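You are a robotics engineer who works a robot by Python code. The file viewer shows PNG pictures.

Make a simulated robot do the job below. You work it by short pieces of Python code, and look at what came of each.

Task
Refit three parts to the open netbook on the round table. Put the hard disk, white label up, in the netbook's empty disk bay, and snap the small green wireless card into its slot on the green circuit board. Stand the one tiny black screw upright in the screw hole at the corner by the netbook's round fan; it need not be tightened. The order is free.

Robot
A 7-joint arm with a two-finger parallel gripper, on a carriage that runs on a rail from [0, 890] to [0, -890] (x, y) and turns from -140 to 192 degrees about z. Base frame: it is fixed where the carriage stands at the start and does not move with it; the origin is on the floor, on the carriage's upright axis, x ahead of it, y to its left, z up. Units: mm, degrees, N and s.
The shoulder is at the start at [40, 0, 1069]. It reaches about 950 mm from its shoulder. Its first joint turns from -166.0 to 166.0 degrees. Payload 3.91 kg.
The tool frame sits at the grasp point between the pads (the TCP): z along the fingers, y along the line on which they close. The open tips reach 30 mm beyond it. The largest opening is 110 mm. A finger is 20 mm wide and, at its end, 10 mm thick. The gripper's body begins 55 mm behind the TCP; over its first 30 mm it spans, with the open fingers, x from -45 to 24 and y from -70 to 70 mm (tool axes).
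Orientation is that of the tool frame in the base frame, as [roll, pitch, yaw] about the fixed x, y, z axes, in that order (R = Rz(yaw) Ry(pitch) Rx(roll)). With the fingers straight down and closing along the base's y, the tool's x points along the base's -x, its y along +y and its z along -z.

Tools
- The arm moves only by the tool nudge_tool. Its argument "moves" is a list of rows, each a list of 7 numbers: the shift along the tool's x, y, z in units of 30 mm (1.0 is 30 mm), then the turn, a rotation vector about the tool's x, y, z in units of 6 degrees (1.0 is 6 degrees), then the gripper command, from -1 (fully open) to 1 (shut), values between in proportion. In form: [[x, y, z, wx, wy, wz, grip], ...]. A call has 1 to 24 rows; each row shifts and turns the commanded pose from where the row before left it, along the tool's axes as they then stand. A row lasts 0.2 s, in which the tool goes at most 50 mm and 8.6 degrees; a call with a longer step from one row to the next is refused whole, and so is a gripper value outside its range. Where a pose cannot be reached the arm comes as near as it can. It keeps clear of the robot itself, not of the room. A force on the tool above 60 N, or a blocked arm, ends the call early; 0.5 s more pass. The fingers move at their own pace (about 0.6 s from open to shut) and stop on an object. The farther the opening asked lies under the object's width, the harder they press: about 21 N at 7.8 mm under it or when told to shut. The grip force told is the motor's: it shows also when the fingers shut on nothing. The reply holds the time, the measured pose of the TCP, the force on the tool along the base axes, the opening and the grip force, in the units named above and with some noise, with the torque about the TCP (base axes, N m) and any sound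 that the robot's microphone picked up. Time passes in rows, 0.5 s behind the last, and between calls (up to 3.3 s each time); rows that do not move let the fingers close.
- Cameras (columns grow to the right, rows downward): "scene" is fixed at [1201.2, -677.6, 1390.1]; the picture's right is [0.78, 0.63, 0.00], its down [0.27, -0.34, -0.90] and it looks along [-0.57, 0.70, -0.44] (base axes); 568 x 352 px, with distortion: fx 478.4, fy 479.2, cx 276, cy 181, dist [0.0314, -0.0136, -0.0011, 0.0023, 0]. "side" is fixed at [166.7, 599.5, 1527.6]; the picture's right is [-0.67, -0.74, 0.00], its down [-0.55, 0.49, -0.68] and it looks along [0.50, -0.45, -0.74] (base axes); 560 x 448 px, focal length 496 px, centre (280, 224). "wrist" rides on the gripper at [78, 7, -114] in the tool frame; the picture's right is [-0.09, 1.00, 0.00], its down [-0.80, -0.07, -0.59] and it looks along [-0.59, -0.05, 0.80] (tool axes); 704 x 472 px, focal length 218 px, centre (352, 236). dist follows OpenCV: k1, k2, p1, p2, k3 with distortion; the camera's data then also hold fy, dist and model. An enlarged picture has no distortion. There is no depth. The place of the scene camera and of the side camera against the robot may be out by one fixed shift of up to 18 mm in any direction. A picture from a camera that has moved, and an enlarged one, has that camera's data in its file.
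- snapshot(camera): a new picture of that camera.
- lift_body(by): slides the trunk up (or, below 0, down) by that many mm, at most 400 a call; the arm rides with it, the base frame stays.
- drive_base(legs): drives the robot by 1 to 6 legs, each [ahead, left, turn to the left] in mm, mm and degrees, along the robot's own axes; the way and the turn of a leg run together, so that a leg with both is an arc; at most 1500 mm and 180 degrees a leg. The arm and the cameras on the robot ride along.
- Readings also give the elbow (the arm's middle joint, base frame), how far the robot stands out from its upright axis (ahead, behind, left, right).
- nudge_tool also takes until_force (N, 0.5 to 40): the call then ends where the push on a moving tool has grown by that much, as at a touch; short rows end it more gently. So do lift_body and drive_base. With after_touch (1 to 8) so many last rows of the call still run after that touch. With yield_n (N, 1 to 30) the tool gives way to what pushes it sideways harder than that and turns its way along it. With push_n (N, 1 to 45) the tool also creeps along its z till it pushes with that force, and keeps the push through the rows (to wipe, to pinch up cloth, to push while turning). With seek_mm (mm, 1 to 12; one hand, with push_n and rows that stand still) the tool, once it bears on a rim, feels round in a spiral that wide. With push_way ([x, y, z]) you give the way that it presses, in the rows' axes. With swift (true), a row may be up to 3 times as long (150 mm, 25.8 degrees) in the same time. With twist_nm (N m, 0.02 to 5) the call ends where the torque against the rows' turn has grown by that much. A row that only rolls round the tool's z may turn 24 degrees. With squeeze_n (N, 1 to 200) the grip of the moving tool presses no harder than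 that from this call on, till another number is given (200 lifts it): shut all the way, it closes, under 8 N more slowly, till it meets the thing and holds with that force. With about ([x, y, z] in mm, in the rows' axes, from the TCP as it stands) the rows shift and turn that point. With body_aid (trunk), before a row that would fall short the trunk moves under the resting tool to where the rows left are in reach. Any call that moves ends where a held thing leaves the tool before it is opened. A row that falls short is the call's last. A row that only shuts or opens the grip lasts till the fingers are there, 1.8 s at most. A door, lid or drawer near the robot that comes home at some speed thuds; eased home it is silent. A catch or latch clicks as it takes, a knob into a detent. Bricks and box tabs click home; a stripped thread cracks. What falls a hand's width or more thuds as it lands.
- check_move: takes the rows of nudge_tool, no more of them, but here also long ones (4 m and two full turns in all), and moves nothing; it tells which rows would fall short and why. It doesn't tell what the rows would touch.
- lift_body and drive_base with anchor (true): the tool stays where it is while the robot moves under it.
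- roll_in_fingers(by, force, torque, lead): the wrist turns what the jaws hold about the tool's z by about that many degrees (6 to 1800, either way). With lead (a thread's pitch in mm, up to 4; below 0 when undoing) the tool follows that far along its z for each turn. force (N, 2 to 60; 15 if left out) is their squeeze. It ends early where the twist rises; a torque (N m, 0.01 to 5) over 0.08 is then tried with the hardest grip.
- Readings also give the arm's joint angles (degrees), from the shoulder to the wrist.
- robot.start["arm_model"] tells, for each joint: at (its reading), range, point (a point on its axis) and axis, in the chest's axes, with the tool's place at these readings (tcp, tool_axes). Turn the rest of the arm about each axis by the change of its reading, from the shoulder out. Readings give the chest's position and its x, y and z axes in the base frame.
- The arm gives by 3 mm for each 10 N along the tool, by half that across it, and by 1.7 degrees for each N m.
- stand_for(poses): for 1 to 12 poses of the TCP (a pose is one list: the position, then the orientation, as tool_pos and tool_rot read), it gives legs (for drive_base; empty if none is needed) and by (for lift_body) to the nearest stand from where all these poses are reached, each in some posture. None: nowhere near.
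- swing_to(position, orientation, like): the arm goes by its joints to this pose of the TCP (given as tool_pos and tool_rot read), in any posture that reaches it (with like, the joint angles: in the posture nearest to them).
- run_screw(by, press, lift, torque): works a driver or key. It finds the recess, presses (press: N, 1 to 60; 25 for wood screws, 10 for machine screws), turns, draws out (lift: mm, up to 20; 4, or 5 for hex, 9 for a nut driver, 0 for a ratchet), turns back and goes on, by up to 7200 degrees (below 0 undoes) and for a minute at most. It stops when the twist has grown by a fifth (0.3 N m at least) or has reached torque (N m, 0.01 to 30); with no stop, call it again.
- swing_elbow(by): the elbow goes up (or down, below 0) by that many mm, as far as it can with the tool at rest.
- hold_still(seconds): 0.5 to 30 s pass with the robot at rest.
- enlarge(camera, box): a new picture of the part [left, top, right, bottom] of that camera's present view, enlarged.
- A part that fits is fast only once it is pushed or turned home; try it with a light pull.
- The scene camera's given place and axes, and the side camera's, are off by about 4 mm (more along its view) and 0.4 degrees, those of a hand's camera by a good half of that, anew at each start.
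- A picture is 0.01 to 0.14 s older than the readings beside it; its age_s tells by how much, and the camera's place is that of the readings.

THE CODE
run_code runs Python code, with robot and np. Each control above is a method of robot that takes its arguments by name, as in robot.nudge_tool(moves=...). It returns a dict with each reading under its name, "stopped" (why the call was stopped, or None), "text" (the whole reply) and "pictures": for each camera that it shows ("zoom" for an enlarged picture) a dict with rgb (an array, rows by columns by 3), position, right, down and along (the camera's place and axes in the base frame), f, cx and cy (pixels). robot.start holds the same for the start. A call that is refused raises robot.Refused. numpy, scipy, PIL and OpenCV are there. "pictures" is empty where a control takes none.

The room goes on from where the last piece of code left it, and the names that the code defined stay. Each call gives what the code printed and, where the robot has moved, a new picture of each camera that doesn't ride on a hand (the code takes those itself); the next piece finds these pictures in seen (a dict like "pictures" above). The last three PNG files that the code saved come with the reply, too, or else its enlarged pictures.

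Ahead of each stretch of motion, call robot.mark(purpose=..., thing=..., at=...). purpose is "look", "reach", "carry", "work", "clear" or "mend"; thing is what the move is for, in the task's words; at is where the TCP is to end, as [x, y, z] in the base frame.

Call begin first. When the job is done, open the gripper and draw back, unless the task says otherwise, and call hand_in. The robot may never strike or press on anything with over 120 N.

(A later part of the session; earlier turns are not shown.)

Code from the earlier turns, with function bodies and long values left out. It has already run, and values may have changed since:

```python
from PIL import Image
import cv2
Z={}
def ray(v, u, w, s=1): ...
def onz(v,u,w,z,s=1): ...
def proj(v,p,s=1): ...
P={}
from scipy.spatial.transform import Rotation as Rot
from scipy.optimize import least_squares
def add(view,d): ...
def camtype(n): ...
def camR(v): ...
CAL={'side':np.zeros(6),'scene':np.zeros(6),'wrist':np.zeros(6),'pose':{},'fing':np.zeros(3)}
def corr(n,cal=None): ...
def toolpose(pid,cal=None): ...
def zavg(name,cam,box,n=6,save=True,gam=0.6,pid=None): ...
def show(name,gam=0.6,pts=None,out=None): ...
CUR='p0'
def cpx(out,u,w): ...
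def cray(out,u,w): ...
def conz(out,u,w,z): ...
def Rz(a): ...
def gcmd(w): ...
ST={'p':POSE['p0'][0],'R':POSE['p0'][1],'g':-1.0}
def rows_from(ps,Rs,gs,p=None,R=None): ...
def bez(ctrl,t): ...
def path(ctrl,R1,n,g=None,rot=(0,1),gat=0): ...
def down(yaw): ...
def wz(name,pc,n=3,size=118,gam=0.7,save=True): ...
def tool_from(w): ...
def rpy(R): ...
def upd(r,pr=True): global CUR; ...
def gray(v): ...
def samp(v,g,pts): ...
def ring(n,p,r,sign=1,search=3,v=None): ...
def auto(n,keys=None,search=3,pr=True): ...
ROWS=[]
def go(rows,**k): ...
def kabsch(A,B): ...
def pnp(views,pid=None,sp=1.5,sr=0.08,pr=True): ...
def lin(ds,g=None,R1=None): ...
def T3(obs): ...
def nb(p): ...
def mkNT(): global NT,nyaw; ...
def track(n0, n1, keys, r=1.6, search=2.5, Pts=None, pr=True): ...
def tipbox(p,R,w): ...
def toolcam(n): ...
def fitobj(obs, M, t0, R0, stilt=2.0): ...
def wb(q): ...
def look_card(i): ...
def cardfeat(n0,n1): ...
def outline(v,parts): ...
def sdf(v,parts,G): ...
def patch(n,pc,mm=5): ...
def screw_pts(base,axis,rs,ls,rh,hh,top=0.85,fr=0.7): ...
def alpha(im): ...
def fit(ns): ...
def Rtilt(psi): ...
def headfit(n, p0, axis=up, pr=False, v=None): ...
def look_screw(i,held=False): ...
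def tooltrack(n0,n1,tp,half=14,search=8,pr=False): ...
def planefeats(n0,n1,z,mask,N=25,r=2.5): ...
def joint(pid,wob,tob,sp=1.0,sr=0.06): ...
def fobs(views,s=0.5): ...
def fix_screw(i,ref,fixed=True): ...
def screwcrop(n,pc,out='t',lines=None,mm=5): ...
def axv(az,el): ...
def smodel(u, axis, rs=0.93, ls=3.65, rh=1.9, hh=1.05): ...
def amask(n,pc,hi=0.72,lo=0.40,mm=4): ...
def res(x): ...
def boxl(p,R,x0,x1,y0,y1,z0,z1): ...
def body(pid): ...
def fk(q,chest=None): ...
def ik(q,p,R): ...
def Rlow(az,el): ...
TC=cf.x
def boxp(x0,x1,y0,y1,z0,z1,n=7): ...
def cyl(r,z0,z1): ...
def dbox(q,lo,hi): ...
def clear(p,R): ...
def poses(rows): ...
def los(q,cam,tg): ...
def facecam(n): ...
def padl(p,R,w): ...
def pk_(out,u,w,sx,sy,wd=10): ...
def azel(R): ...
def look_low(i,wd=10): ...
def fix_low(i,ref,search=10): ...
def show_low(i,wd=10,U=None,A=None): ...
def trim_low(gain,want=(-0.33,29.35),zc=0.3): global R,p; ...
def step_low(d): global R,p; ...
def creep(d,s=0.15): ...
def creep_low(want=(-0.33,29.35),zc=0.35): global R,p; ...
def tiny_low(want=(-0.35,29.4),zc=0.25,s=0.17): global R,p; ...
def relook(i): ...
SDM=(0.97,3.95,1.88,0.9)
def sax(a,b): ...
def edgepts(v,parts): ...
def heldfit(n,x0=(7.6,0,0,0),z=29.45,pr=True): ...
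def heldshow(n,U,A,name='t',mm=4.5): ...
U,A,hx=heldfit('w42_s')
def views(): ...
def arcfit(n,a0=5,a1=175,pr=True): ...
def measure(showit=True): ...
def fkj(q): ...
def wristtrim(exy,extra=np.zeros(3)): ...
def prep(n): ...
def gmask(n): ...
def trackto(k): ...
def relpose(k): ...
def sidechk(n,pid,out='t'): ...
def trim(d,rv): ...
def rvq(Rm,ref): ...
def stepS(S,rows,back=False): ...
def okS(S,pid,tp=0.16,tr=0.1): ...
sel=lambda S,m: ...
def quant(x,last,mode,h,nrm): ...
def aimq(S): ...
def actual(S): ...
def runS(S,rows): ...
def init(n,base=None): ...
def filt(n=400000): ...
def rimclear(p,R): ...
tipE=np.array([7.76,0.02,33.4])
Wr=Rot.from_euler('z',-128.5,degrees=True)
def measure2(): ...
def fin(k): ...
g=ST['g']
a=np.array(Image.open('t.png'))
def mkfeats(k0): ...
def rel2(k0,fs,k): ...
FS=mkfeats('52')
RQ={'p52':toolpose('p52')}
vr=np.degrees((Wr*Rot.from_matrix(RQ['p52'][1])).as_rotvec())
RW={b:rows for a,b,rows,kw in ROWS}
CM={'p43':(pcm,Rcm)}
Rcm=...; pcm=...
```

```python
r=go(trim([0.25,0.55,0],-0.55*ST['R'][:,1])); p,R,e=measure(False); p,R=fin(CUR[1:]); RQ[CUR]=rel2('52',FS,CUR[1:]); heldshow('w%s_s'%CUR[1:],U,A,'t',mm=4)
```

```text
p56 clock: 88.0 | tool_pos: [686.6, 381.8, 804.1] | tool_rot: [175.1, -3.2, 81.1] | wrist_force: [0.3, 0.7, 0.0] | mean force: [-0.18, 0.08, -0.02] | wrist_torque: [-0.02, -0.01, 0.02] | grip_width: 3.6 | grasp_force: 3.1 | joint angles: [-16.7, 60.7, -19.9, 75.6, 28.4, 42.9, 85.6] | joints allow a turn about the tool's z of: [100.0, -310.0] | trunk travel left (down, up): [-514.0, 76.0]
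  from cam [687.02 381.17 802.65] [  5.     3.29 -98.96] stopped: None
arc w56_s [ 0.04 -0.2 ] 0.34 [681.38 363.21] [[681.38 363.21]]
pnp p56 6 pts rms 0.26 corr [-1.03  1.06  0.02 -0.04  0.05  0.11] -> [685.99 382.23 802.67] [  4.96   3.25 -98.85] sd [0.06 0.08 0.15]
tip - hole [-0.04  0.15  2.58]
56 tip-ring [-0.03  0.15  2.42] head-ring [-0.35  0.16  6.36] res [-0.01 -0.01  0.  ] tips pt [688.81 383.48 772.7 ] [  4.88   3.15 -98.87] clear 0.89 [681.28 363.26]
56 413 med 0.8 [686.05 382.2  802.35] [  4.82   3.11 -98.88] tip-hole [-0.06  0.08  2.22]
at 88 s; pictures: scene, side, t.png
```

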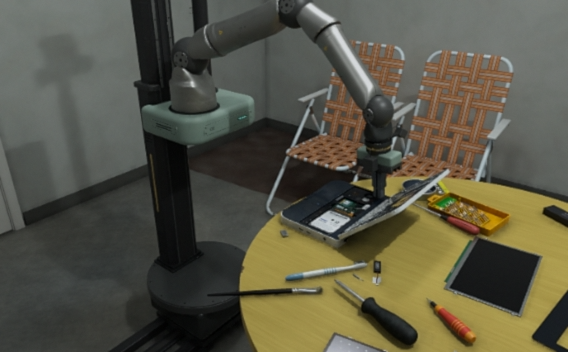

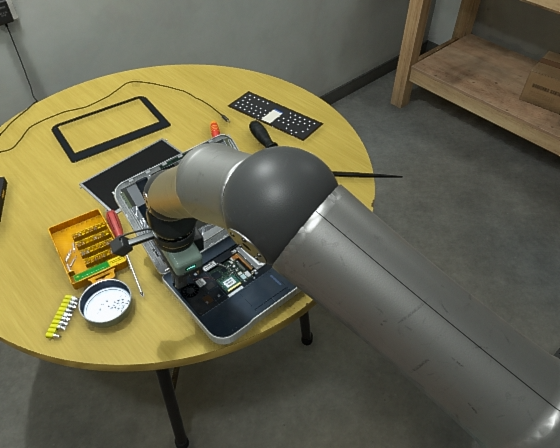

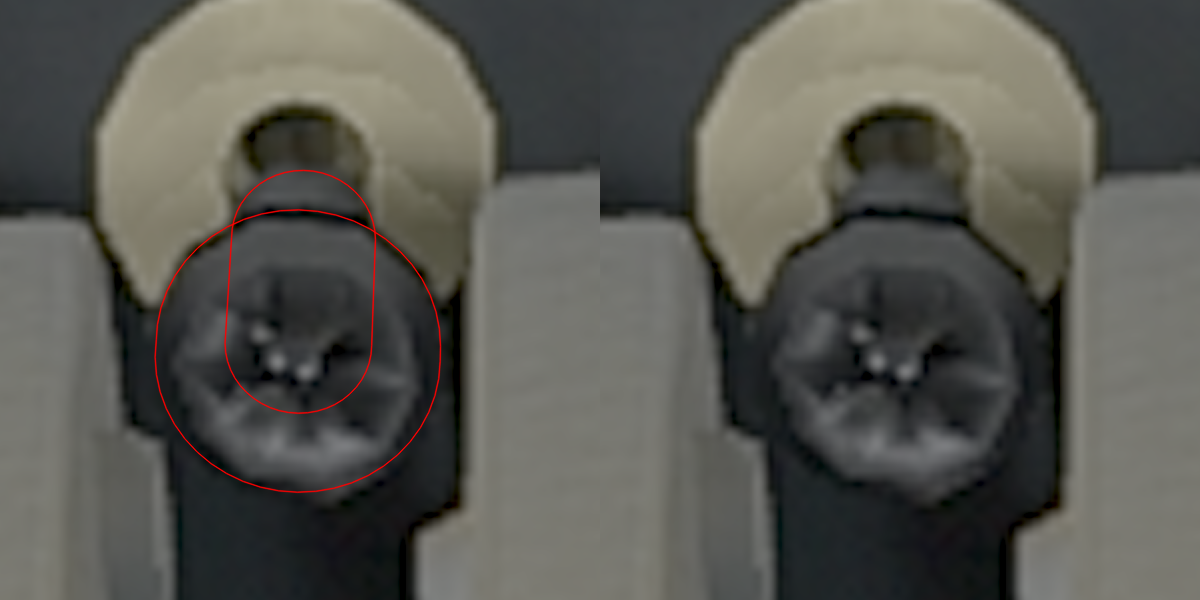

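```python
robot.mark(purpose='clear',thing='tiny black screw',at=ST['p'].round(1).tolist())
g=gcmd(7.0); r=go([[0.0]*6+[g]]*2)
k=views(); zavg('s%s_g'%k,'side',[140,240,235,316],n=6,save=False)
auto('w%s_a'%k,['b2','b3','b4'],pr=False); auto('w%s_b'%k,['b2','b3','b4'],pr=False); pnp(['w%s_a'%k,'w%s_b'%k])
Image.fromarray(np.hstack([screwcrop('w%s_s'%k,P['hole'],mm=6),screwcrop('s%s_g'%k,P['hole'],mm=8)])).save('t.png'); show('w%s_s'%k,0.7)
```

```text
p57 clock: 88.6 | tool_pos: [686.4, 381.7, 804.2] | tool_rot: [175.3, -2.9, 81.1] | wrist_force: [0.7, -0.7, -0.1] | mean force: [0.12, -0.12, -0.01] | wrist_torque: [0.02, -0.01, -0.04] | grip_width: 7.2 | grasp_force: 0.0 | joint angles: [-16.8, 60.9, -20.1, 75.3, 28.2, 43.4, 85.9] | joints allow a turn about the tool's z of: [100.0, -310.0] | trunk travel left (down, up): [-514.0, 76.0]
  from cam [686.29 381.21 802.68] [  4.65   3.02 -98.92] stopped: None
pnp p57 5 pts rms 0.21 corr [-0.55  0.67 -0.26 -0.02 -0.   -0.02] -> [685.74 381.88 802.41] [  4.66   3.   -98.94] sd [0.15 0.14 0.28]
at 89 s; pictures: scene, side, t.png, w57_s.png
```

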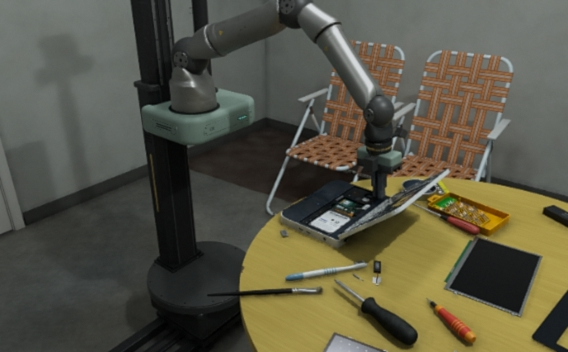

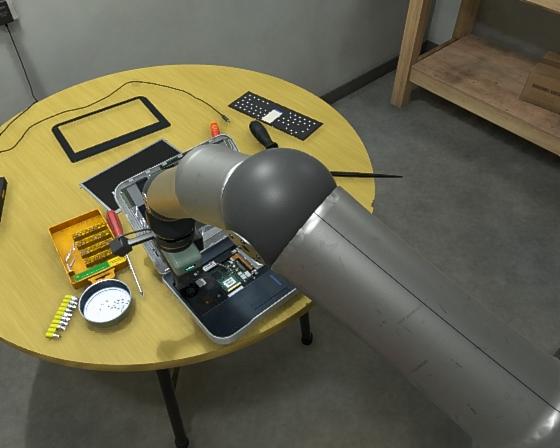

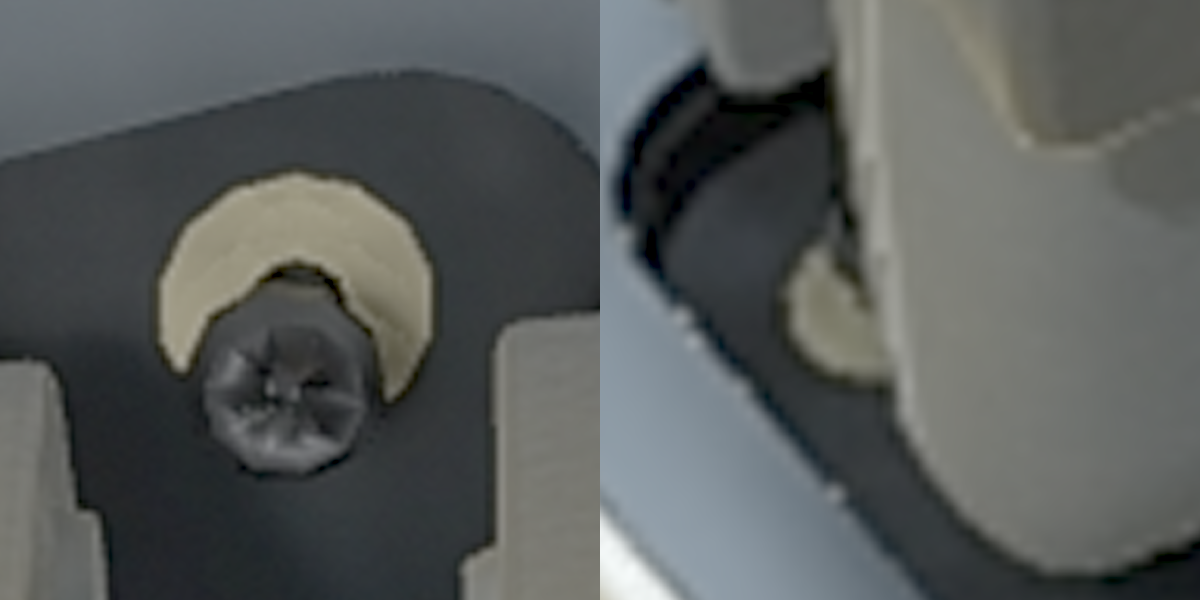

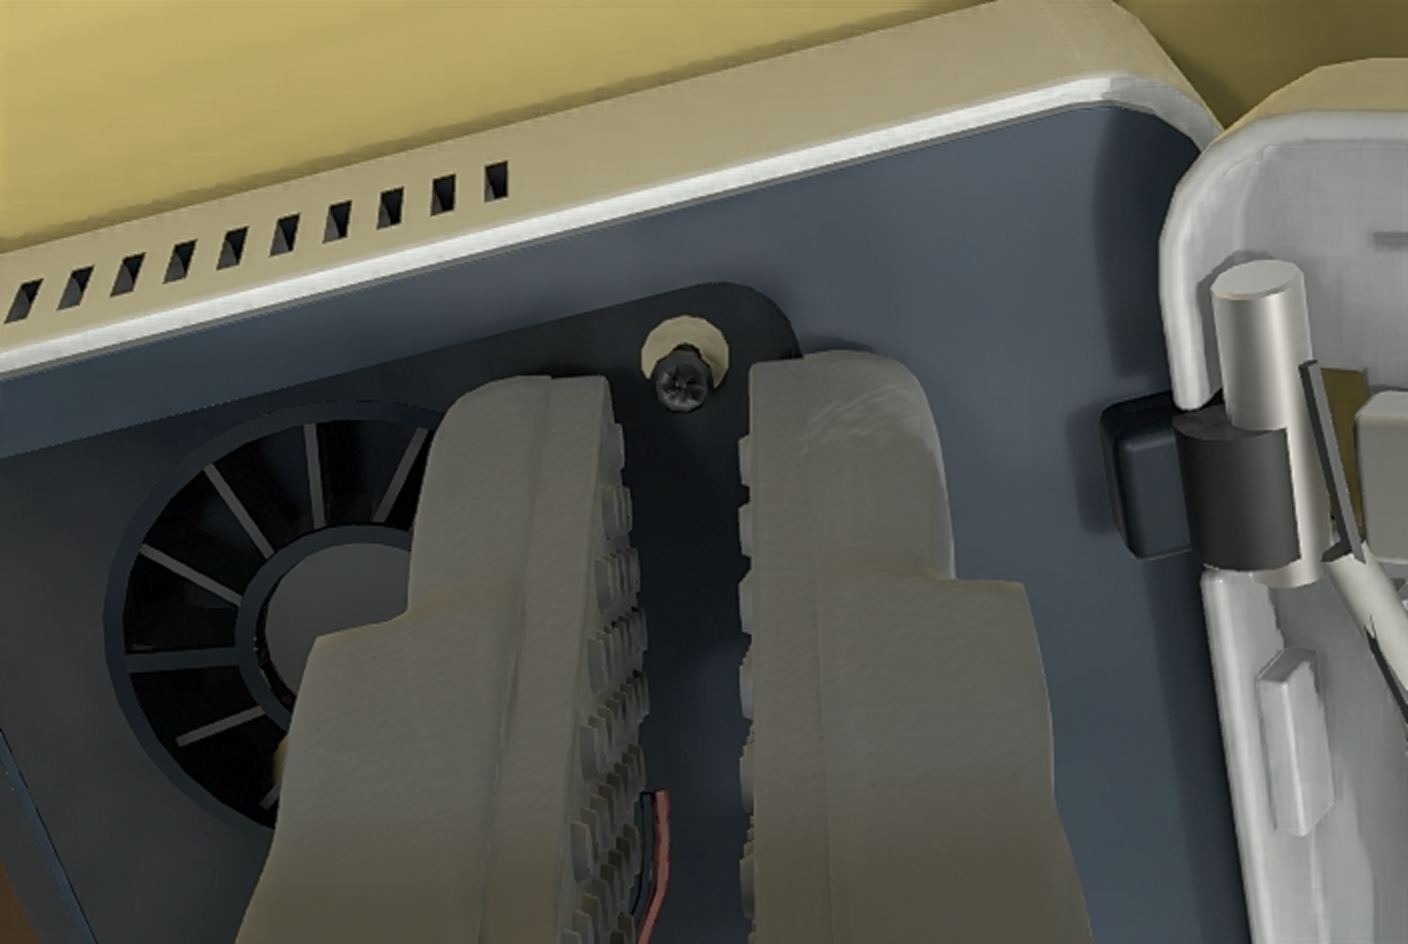

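```python
add('w57_s',{'hole':tuple(arcfit('w57_s',0,175))}); p,R=fin('57')
v=corr('w57_s'); d=P['hole']-v['position']; print(d,np.degrees(np.arctan2(np.hypot(*d[:2]),-d[2])))
ims=[]
for hgt in (3.0,3.5,3.95):
    Uw=P['hole']+[0,0,hgt]; m=smodel(Uw,np.array([0,0,1.]),*SDM)
    ims.append(np.vstack([screwcrop('w57_s',P['hole']+[0,0,2],mm=4.5,lines=outline(v,m)),screwcrop('s57_g',P['hole']+[0,0,2],mm=6,lines=outline(corr('s57_g'),[a+[0.26,0.1,0] for a in m]))]))
Image.fromarray(np.hstack(ims)).save('t.png')
```

```text
arc w57_s [-0.11 -0.16] 0.325 [685.32 358.7 ] [[685.32 358.7 ]]
57 tip-ring [-0.35 -0.14  2.2 ] head-ring [-0.64 -0.12  6.14] res [-0.01 -0.01  0.  ] tips pt [688.51 383.19 772.52] [  4.49   2.88 -98.92] clear 0.72 [685.34 358.7 ]
[  -6.95  -60.16 -154.1 ] 21.455456936359948
at 89 s; pictures: t.png
```

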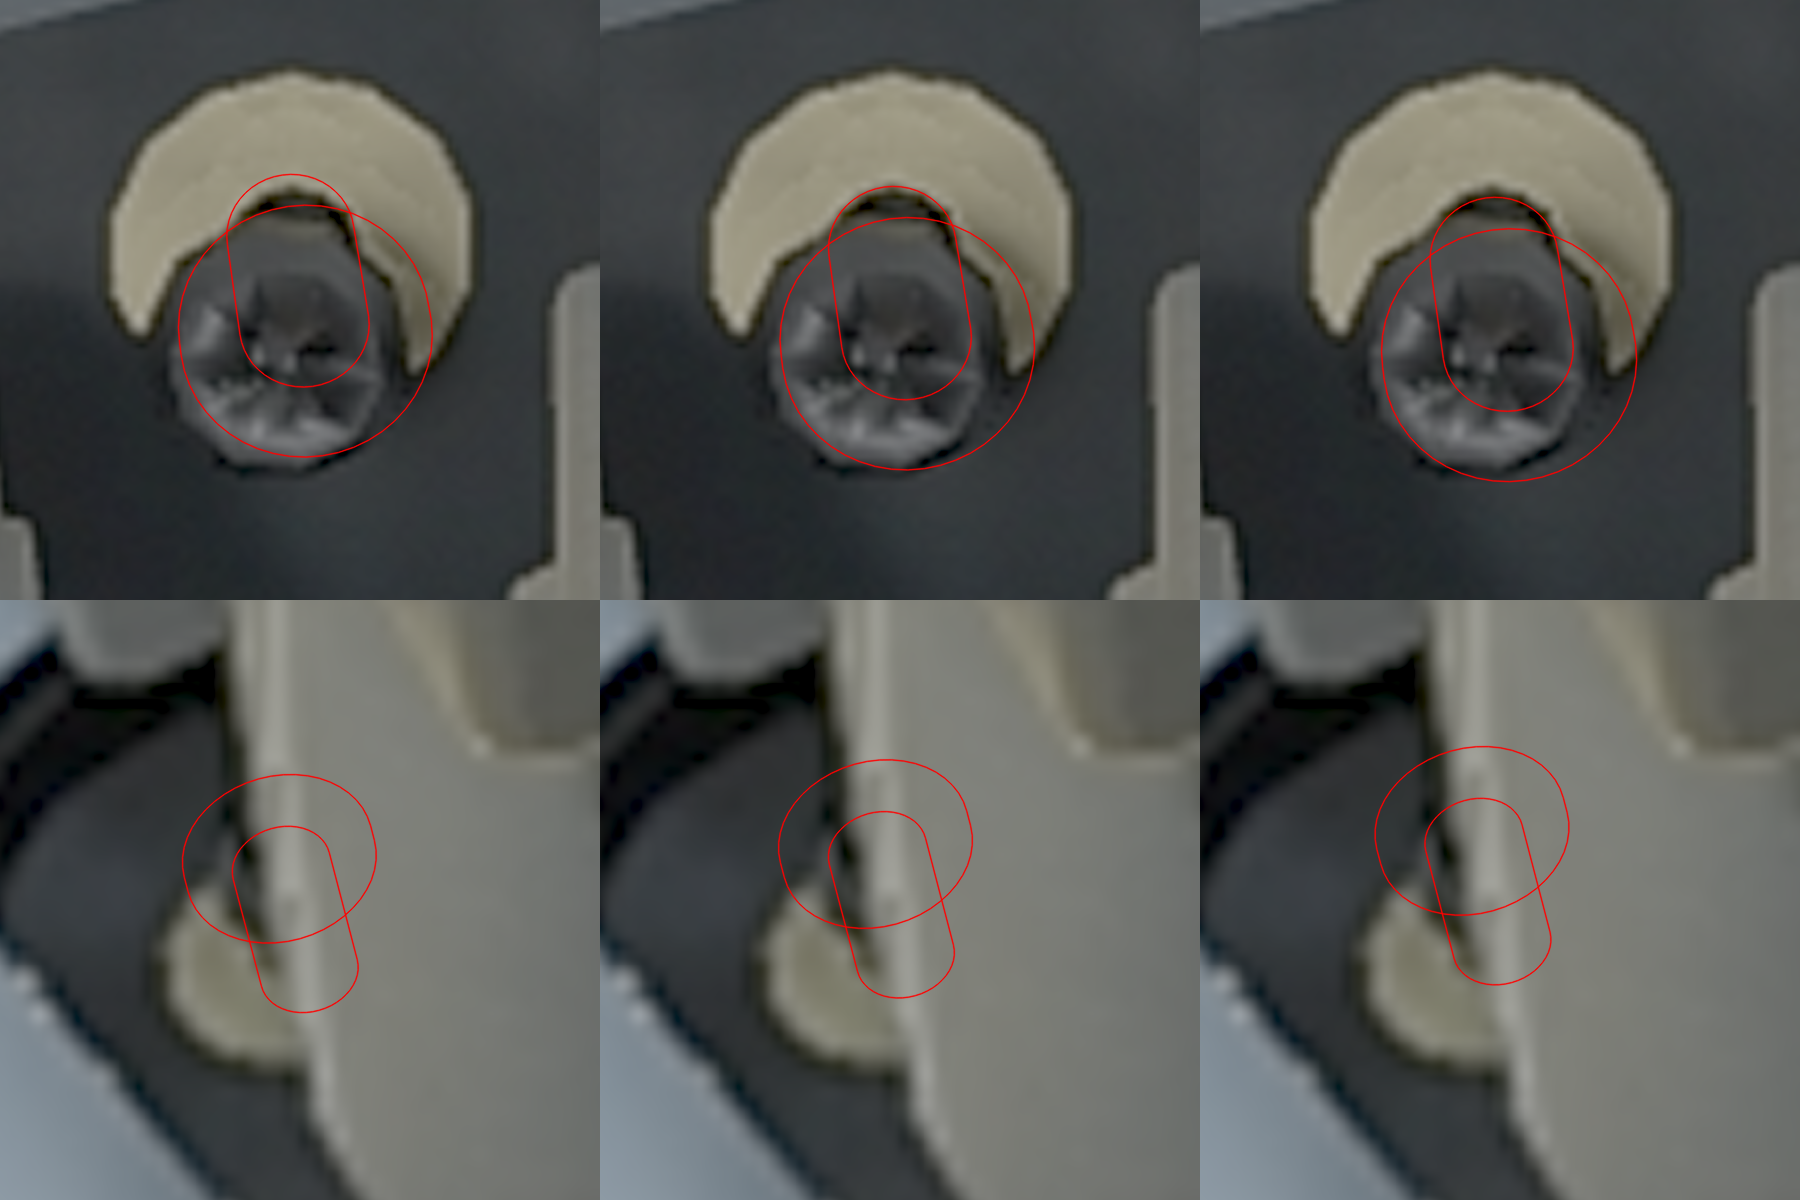

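```python
p0=ST['p'].copy(); R0=ST['R']
dz=[2,8,20,38,60,83,103,118,127,130]; dx=[0,0,0,-3,-11,-24,-38,-50,-57,-60]; w=[7,7,7,20,45,75,100,110,110,110]
ps=[p0+[a,0,b] for a,b in zip(dx,dz)]
robot.mark(purpose='clear',thing='tiny black screw',at=ps[-1].round(1).tolist())
r=go(rows_from(ps,[R0]*len(ps),[gcmd(a) for a in w]))
k=CUR[1:]
zavg('s%s_g'%k,'side',[140,240,235,316],n=10,save=False); zavg('c%s_g'%k,'scene',[325,160,420,219],n=10,save=False); wz('w%s_s'%k,P['hole'],n=8,save=False)
Image.fromarray(np.hstack([screwcrop(n,P['hole']+[0,0,2],mm=7) for n in ('s%s_g'%k,'c%s_g'%k,'w%s_s'%k)])).save('t.png')
```

```text
p58 clock: 91.0 | tool_pos: [624.3, 382.8, 931.8] | tool_rot: [175.3, -3.1, 80.9] | wrist_force: [-0.1, -1.4, -0.7] | wrist_torque: [-0.01, 0.01, 0.0] | grip_width: 109.9 | grasp_force: 0.0 | joint angles: [-22.0, 41.5, -24.0, 91.2, 24.4, 47.1, 86.8] | joints allow a turn about the tool's z of: [110.0, -320.0] | trunk travel left (down, up): [-514.0, 76.0]
  from cam [624.7  383.09 930.95] [  4.71   3.2  -99.04] stopped: None
at 91 s; pictures: scene, side, t.png
```

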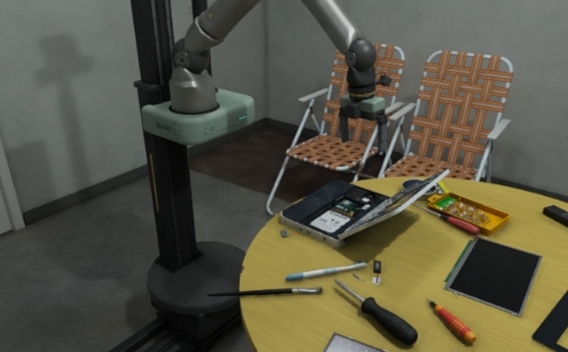

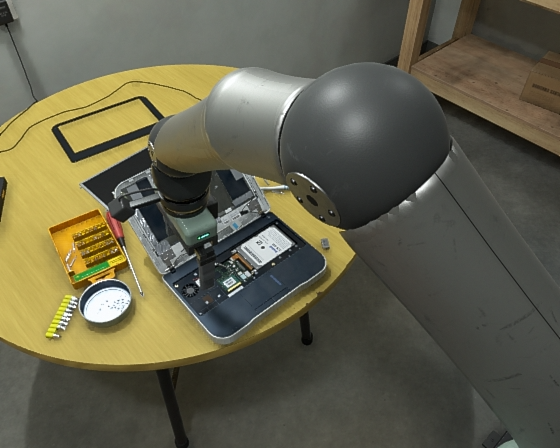

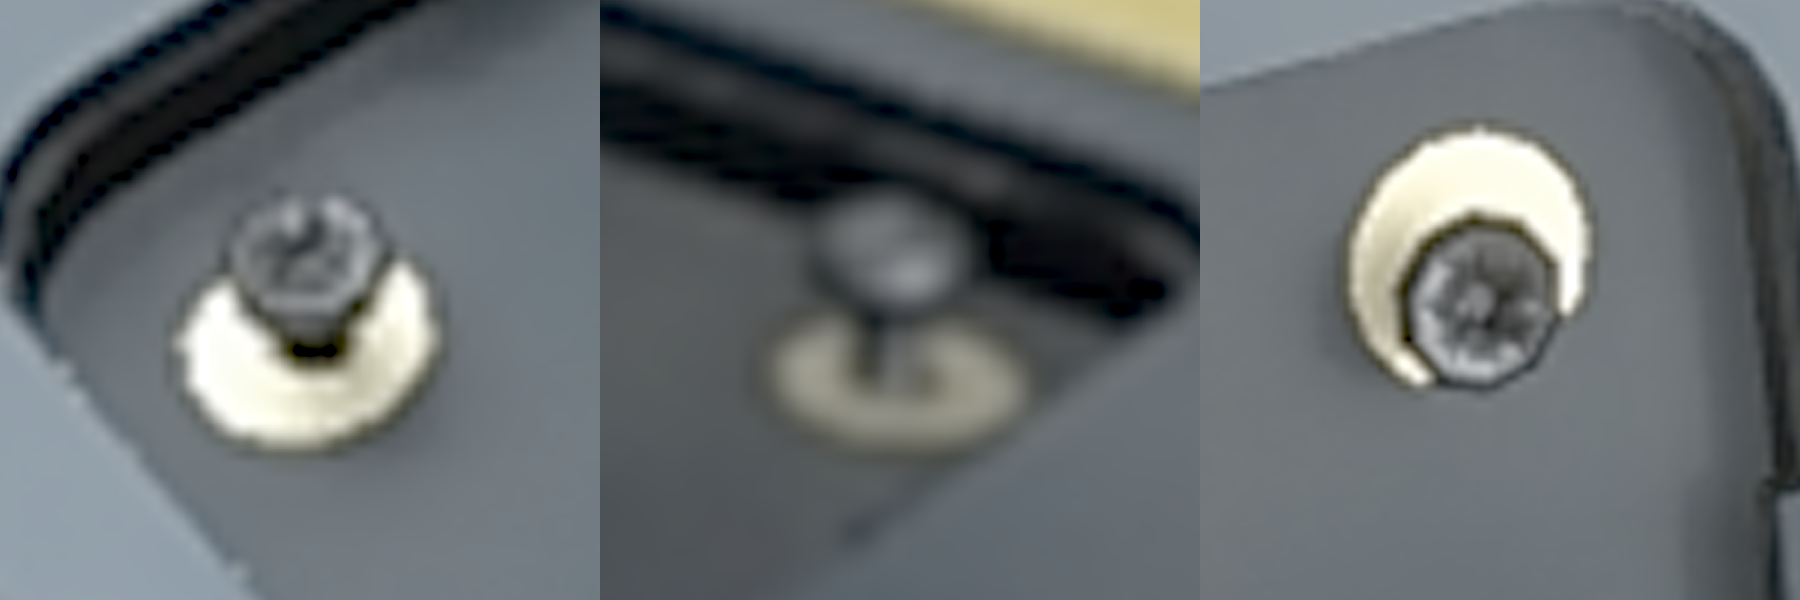

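```python
ob=[('s58_g',7,(309,348),(307,258)),('c58_g',7,(299,381),(293,255)),('w58_s',7,(270,258),(281,305)),('w57_s',4.5,(292,243),(279,347))]
M=[];b=[]
for n,mm,c0,c1 in ob:
    v=corr(n); X=P['hole']; sc=((X+[0,0,2]-v['position'])@v['along'])/v['f']
    Jm=np.array([(proj(v,X+e*0.1)-proj(v,X))/0.1*sc for e in np.eye(3)]).T; M.append(Jm); b.append((np.array(c1)-c0)*2*mm/600)
M=np.vstack(M); b=np.concatenate(b); x=np.linalg.lstsq(M,b,rcond=None)[0]; print('head centre rel. to the mouth',x,'res',M@x-b,'lean',np.degrees(np.arctan2(np.hypot(*x[:2]),x[2])),'depth',4.4-np.linalg.norm(x))
zavg('s58_n','side',[150,200,340,352],n=3); zavg('c58_n','scene',[275,170,405,250],n=3)
a=robot.start['pictures']['scene']['rgb']; b_=robot.snapshot(camera='scene')['pictures']['scene']['rgb']
a2=robot.start['pictures']['side']['rgb']; b2=robot.snapshot(camera='side')['pictures']['side']['rgb']
Image.fromarray(np.vstack([np.hstack([a[:,:560],b_[:,:560]]),np.hstack([a2,b2])]).astype(np.uint8)).resize((1680,1200),Image.LANCZOS).save('cmp.png')
```

```text
head centre rel. to the mouth [-0.41 -0.33  3.41] res [ 0.03  0.18 -0.08 -0.06  0.15 -0.07  0.08  0.09] lean 8.789686992175563 depth 0.9510932428079211
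at 91 s; pictures: s58_n.png, c58_n.png, cmp.png
```

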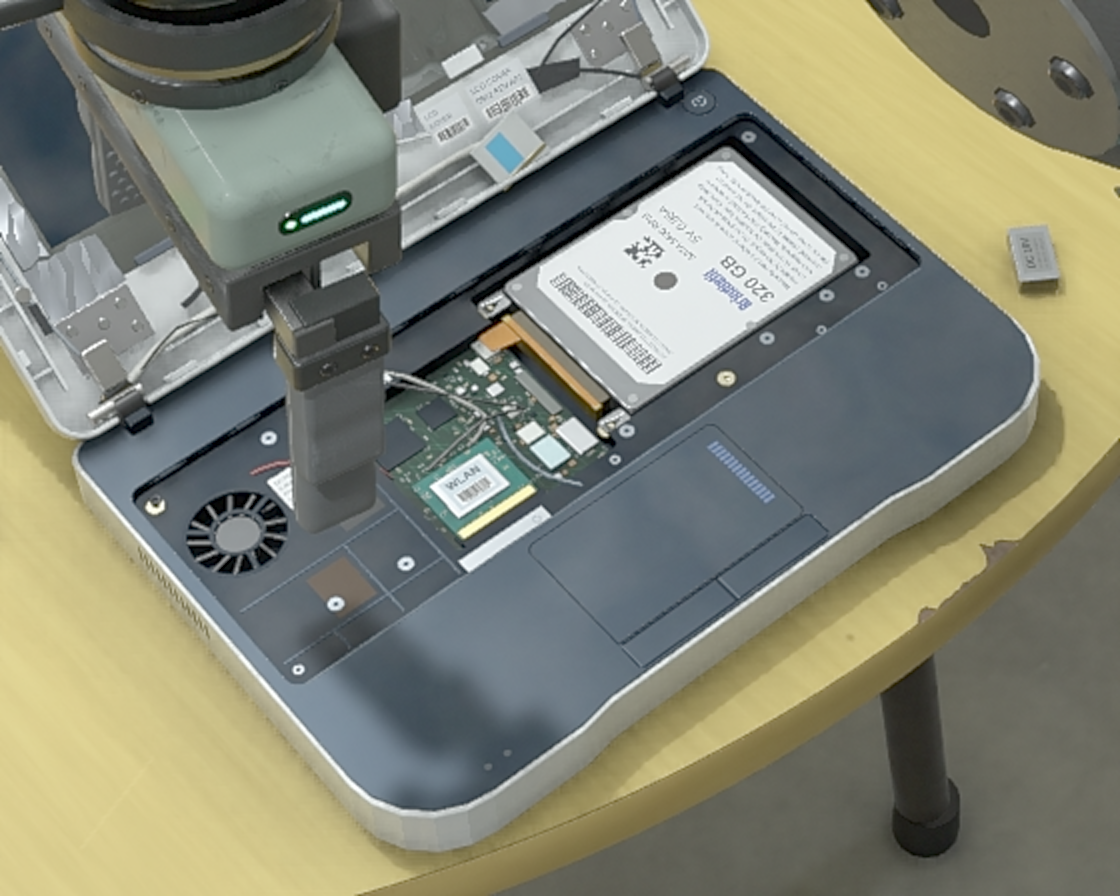

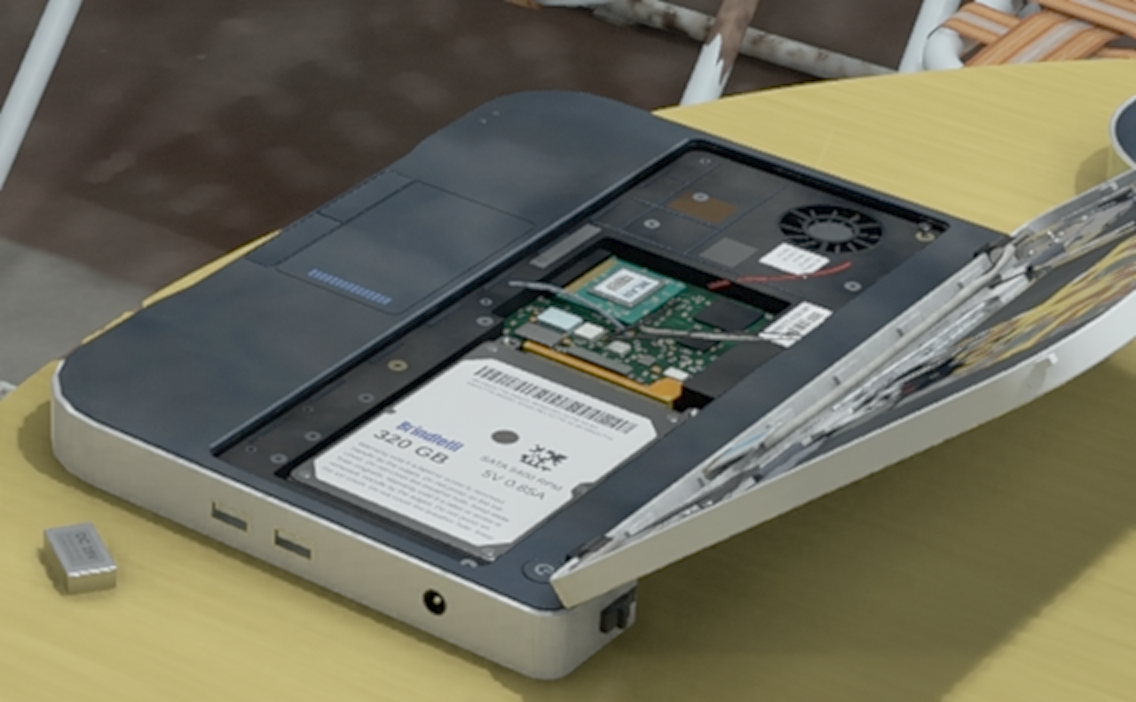

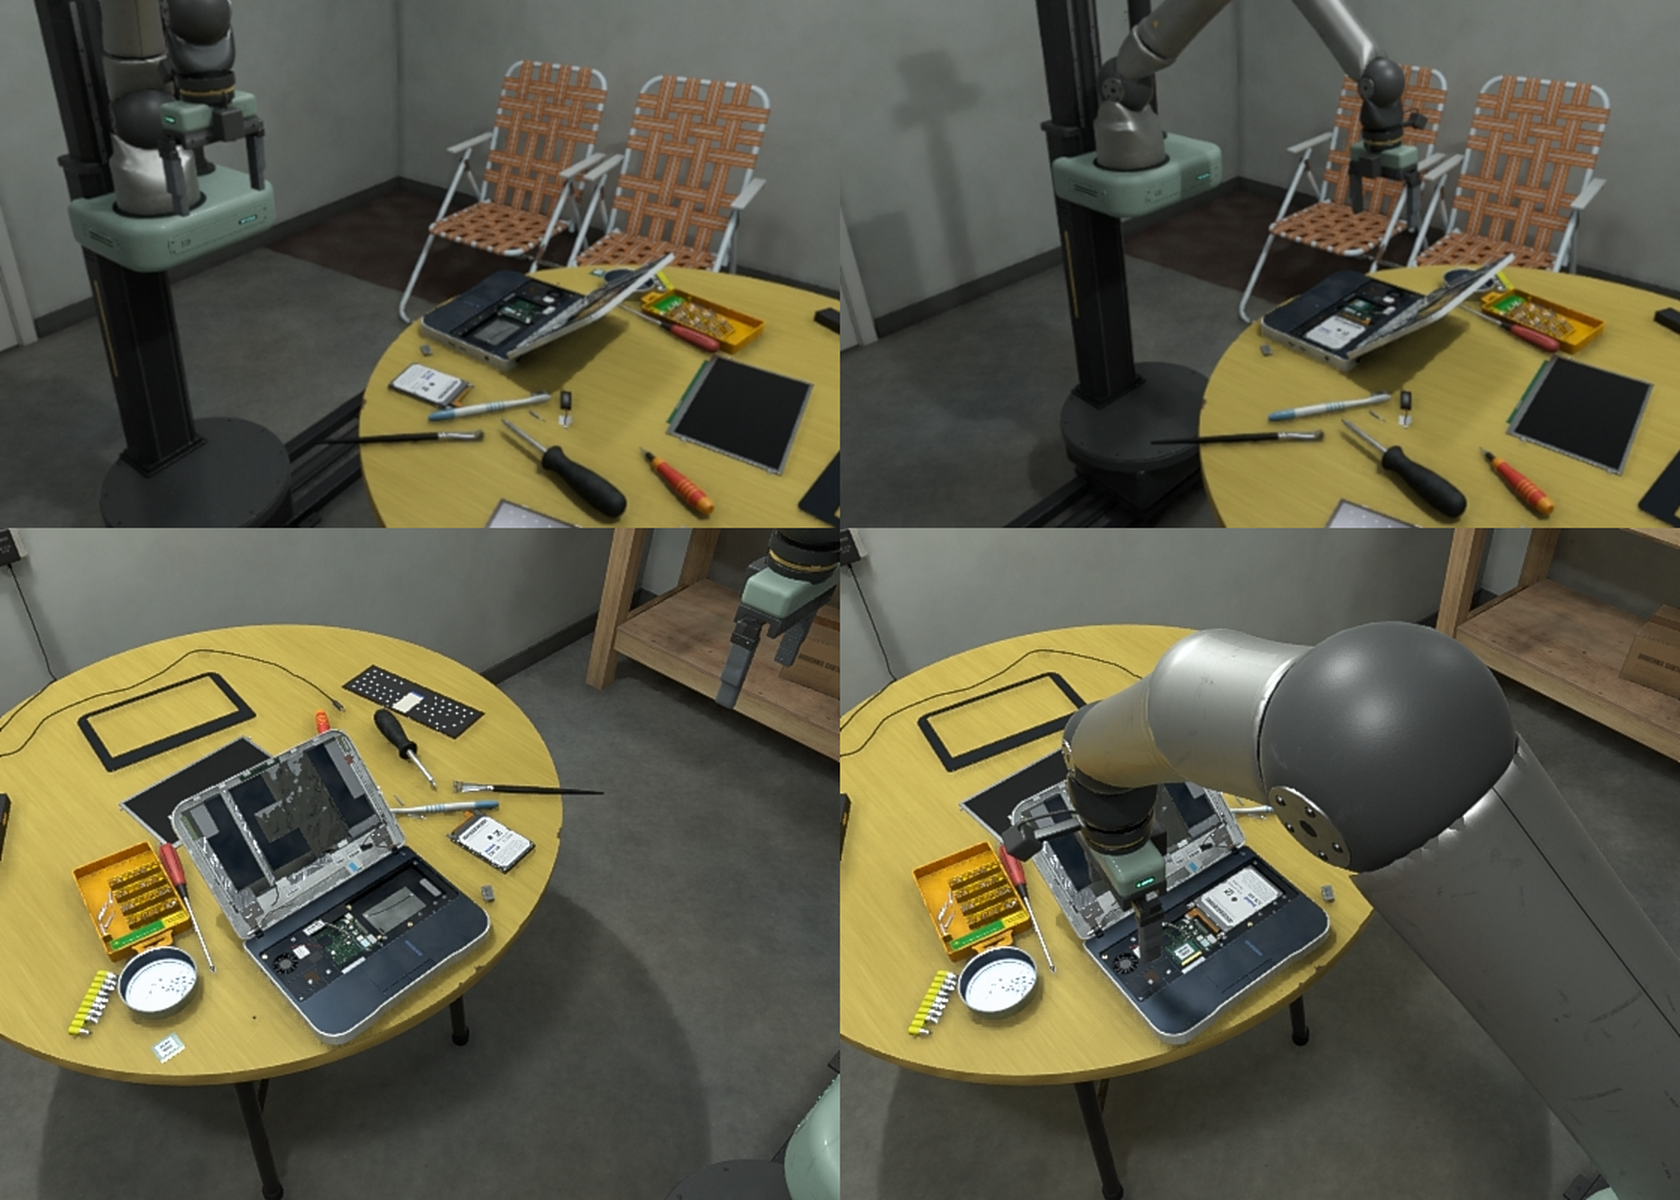

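```python
r=upd(robot.hold_still(seconds=2.0),pr=False); k=CUR[1:]
zavg('s%s_g'%k,'side',[140,240,235,316],n=10,save=False); zavg('c%s_g'%k,'scene',[325,160,420,219],n=10,save=False); wz('w%s_s'%k,P['hole'],n=8,save=False)
rows_=[np.hstack([screwcrop(n,P['hole']+[0,0,2],mm=4.5) for n in ('s%s_g'%j,'c%s_g'%j,'w%s_s'%j)]) for j in ('58',k)]
Image.fromarray(np.vstack(rows_)).save('t1.png')
p_,R_=toolpose('p55')
a=screwcrop('w55_s',p_+R_@(U+A*0.45),mm=3.2); b=screwcrop('w57_s',P['hole']+x,mm=3.2)
Image.fromarray(np.clip(np.hstack([a,b]).astype(float)*1.7-30,0,255).astype(np.uint8)).save('t2.png')
```

```text
at 93 s; pictures: scene, side, t1.png, t.png, t2.png
```

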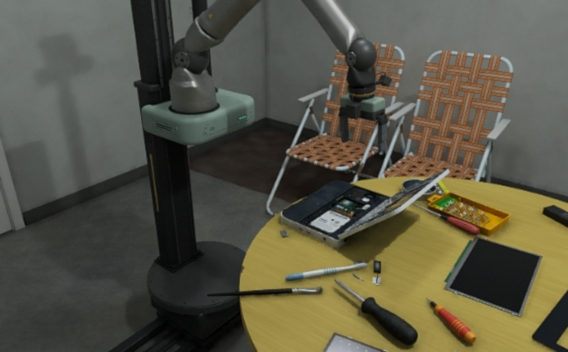

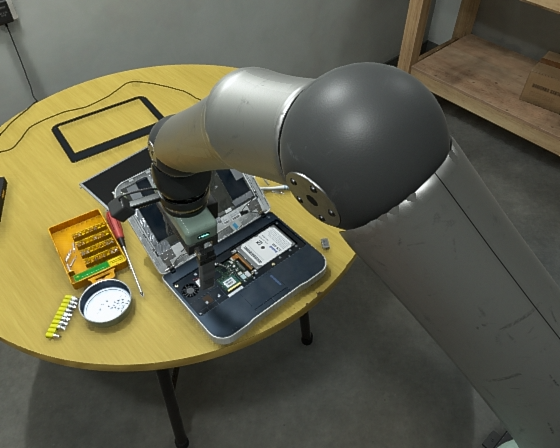

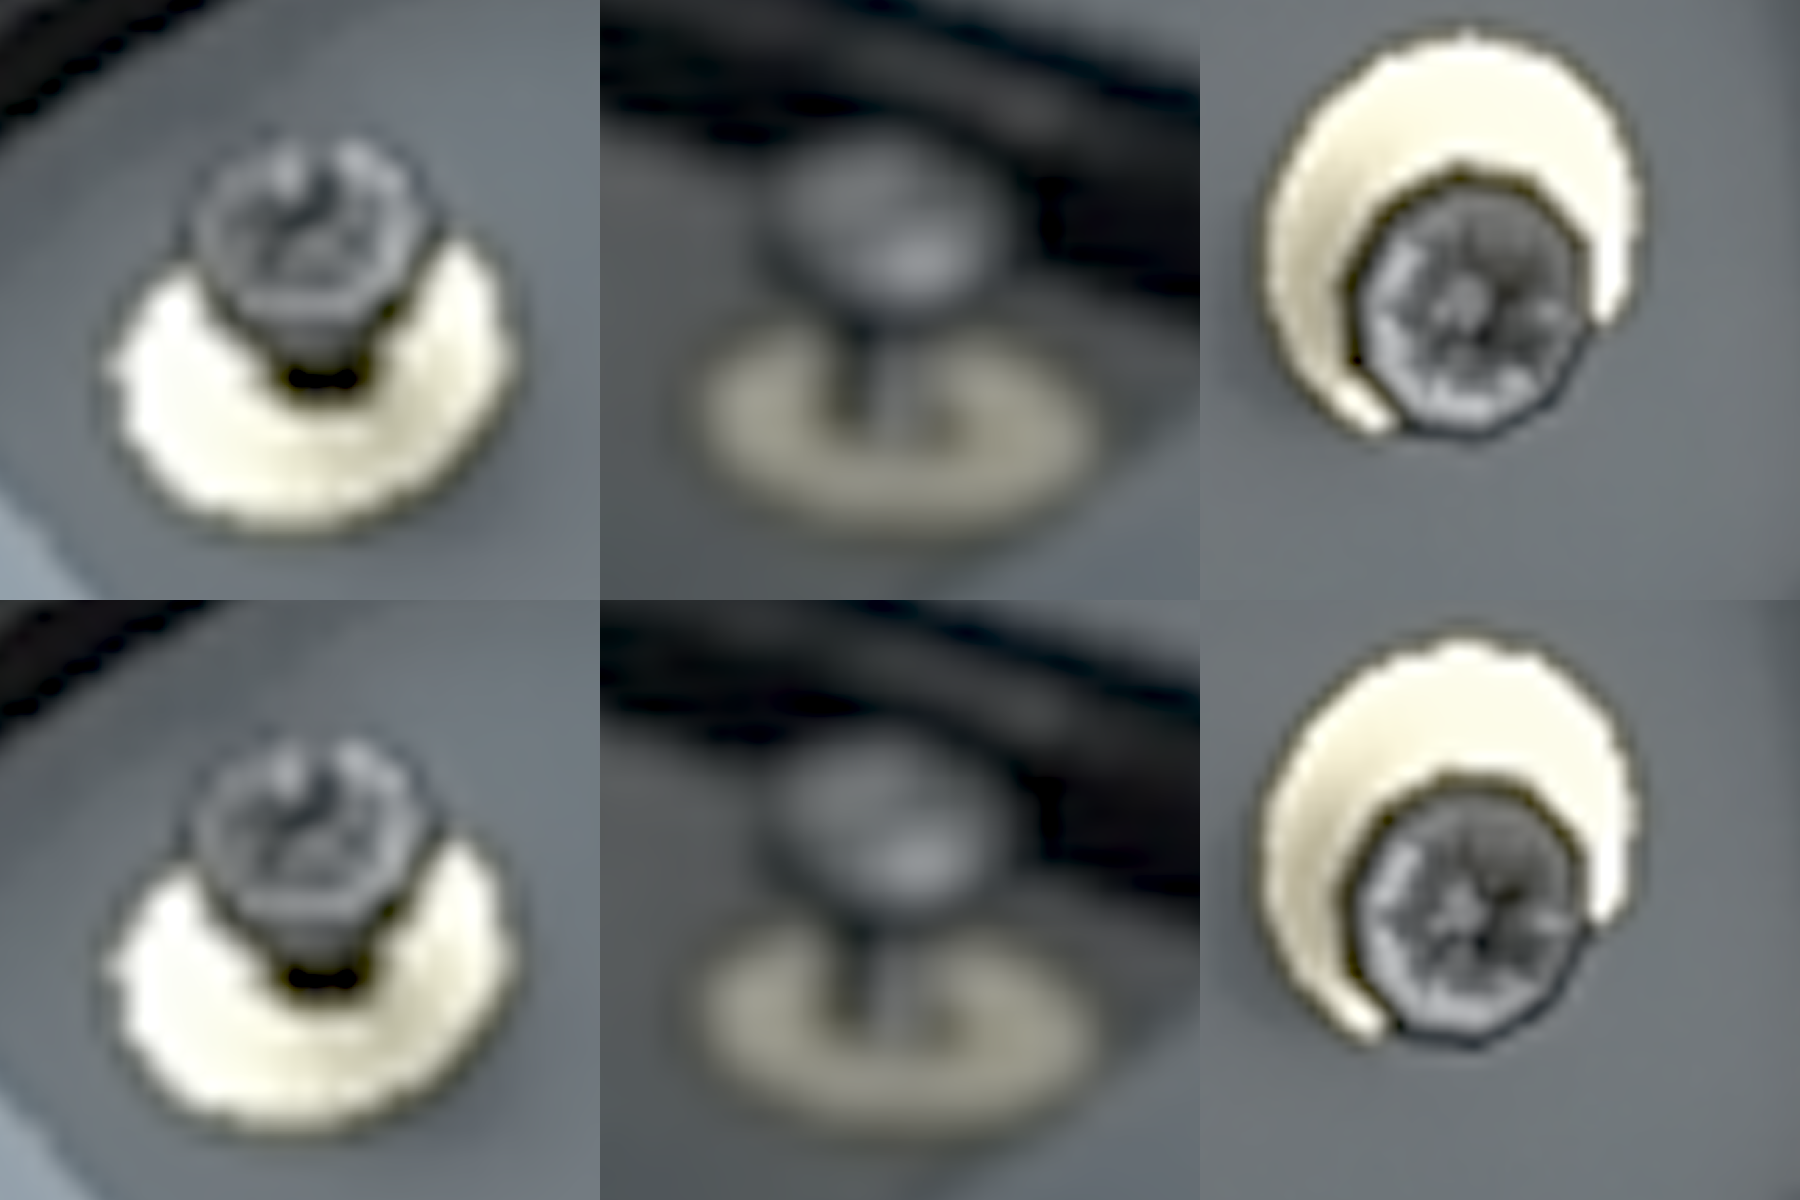

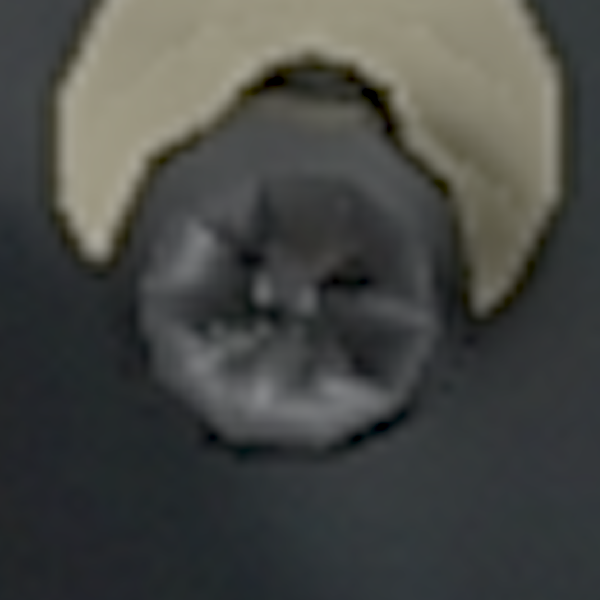

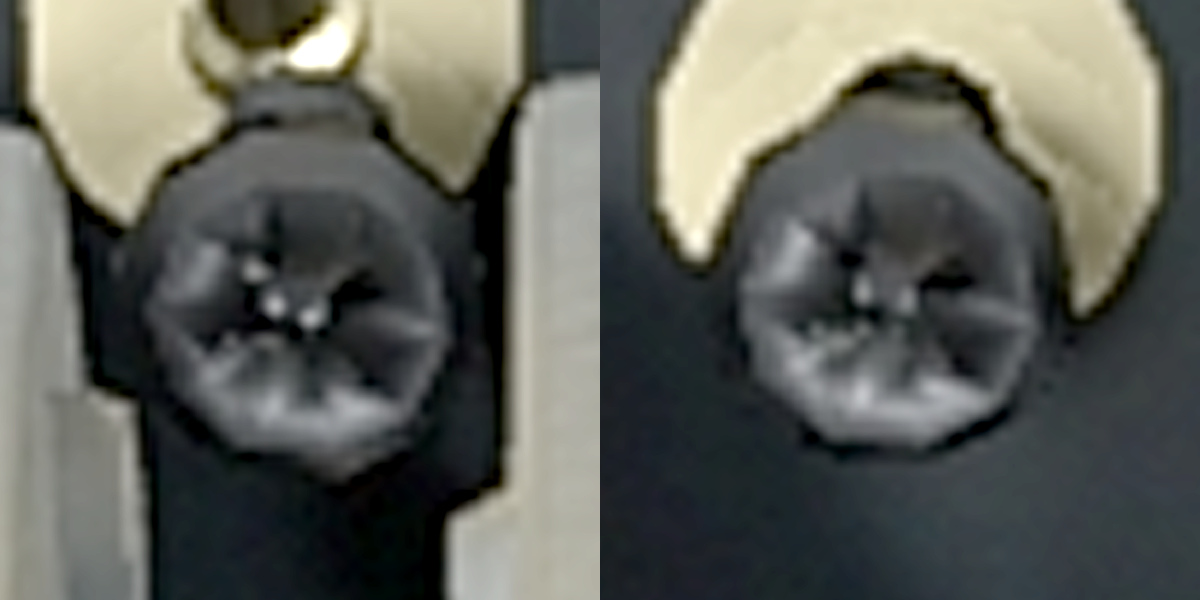

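```python
def hc_(n,c,mm=1.8,hi=70):
    v=corr(n); s=np.linspace(-mm,mm,450); d=c-v['position']; d/=np.linalg.norm(d); a=v['right']-d*(v['right']@d); a/=np.linalg.norm(a); b=np.cross(d,a)
    G=c+s[None,:,None]*a+s[:,None,None]*b; uv=proj(v,G).astype(np.float32)-.5
    im=cv2.remap(v['rgb'].astype(np.float32),uv[...,0],uv[...,1],cv2.INTER_CUBIC); im=(np.clip(im/hi,0,1)**0.6*255).astype(np.uint8).copy()
    cv2.putText(im,'%s %.0f'%(n,np.degrees(np.arccos(-d[2]))),(5,20),0,0.6,(255,0,0),2); return im
L_=[]
for n in Z:
    try: v=corr(n)
    except Exception: continue
    for kk in ('hole','b7'):
        d=P[kk]-v['position']; z=d@v['along']
        if z<=0: continue
        u=proj(v,P[kk]); H,W_=v['rgb'].shape[:2]
        if 10<u[0]<W_-10 and 10<u[1]<H-10 and z/v['f']<0.22: L_.append((n,kk,round(z/v['f'],3),round(float(np.degrees(np.arccos(-d[2]/np.linalg.norm(d)))))))
print(L_)
ims=[hc_(n,P['hole'],hi=130) for n in ('w43_s','w44_s','w49_s','w50_s','w55_s','w56_s','w54_s','w57_s')]
Image.fromarray(np.vstack([np.hstack(ims[:4]),np.hstack(ims[4:])])).save('t.png')
```

```text
[('w3_a', 'b7', np.float64(0.206), 56), ('w9_h', 'hole', np.float64(0.169), 30), ('w10_h', 'hole', np.float64(0.174), 37), ('w12_a', 'hole', np.float64(0.218), 56), ('w13_a', 'hole', np.float64(0.218), 56), ('w19_h', 'hole', np.float64(0.145), 46), ('w20_h', 'hole', np.float64(0.175), 41), ('w27_h', 'hole', np.float64(0.18), 40), ('w28_s', 'hole', np.float64(0.166), 89), ('w43_s', 'hole', np.float64(0.129), 24), ('w44_s', 'hole', np.float64(0.123), 25), ('w45_s', 'hole', np.float64(0.124), 25), ('w46_s', 'hole', np.float64(0.124), 25), ('w47_s', 'hole', np.float64(0.124), 25), ('w48_s', 'hole', np.float64(0.124), 25), ('w49_s', 'hole', np.float64(0.123), 26), ('w50_s', 'hole', np.float64(0.124), 23),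 ('w51_s', 'hole', np.float64(0.125), 21), ('w52_s', 'hole', np.float64(0.125), 21), ('w53_s', 'hole', np.float64(0.124), 21), ('w54_s', 'hole', np.float64(0.124), 21), ('w55_s', 'hole', np.float64(0.124), 21), ('w56_s', 'hole', np.float64(0.125), 21), ('w57_s', 'hole', np.float64(0.125), 21), ('w58_s', 'hole', np.float64(0.205), 16), ('w59_s', 'hole', np.float64(0.205), 16)]
at 93 s; pictures: t.png
```

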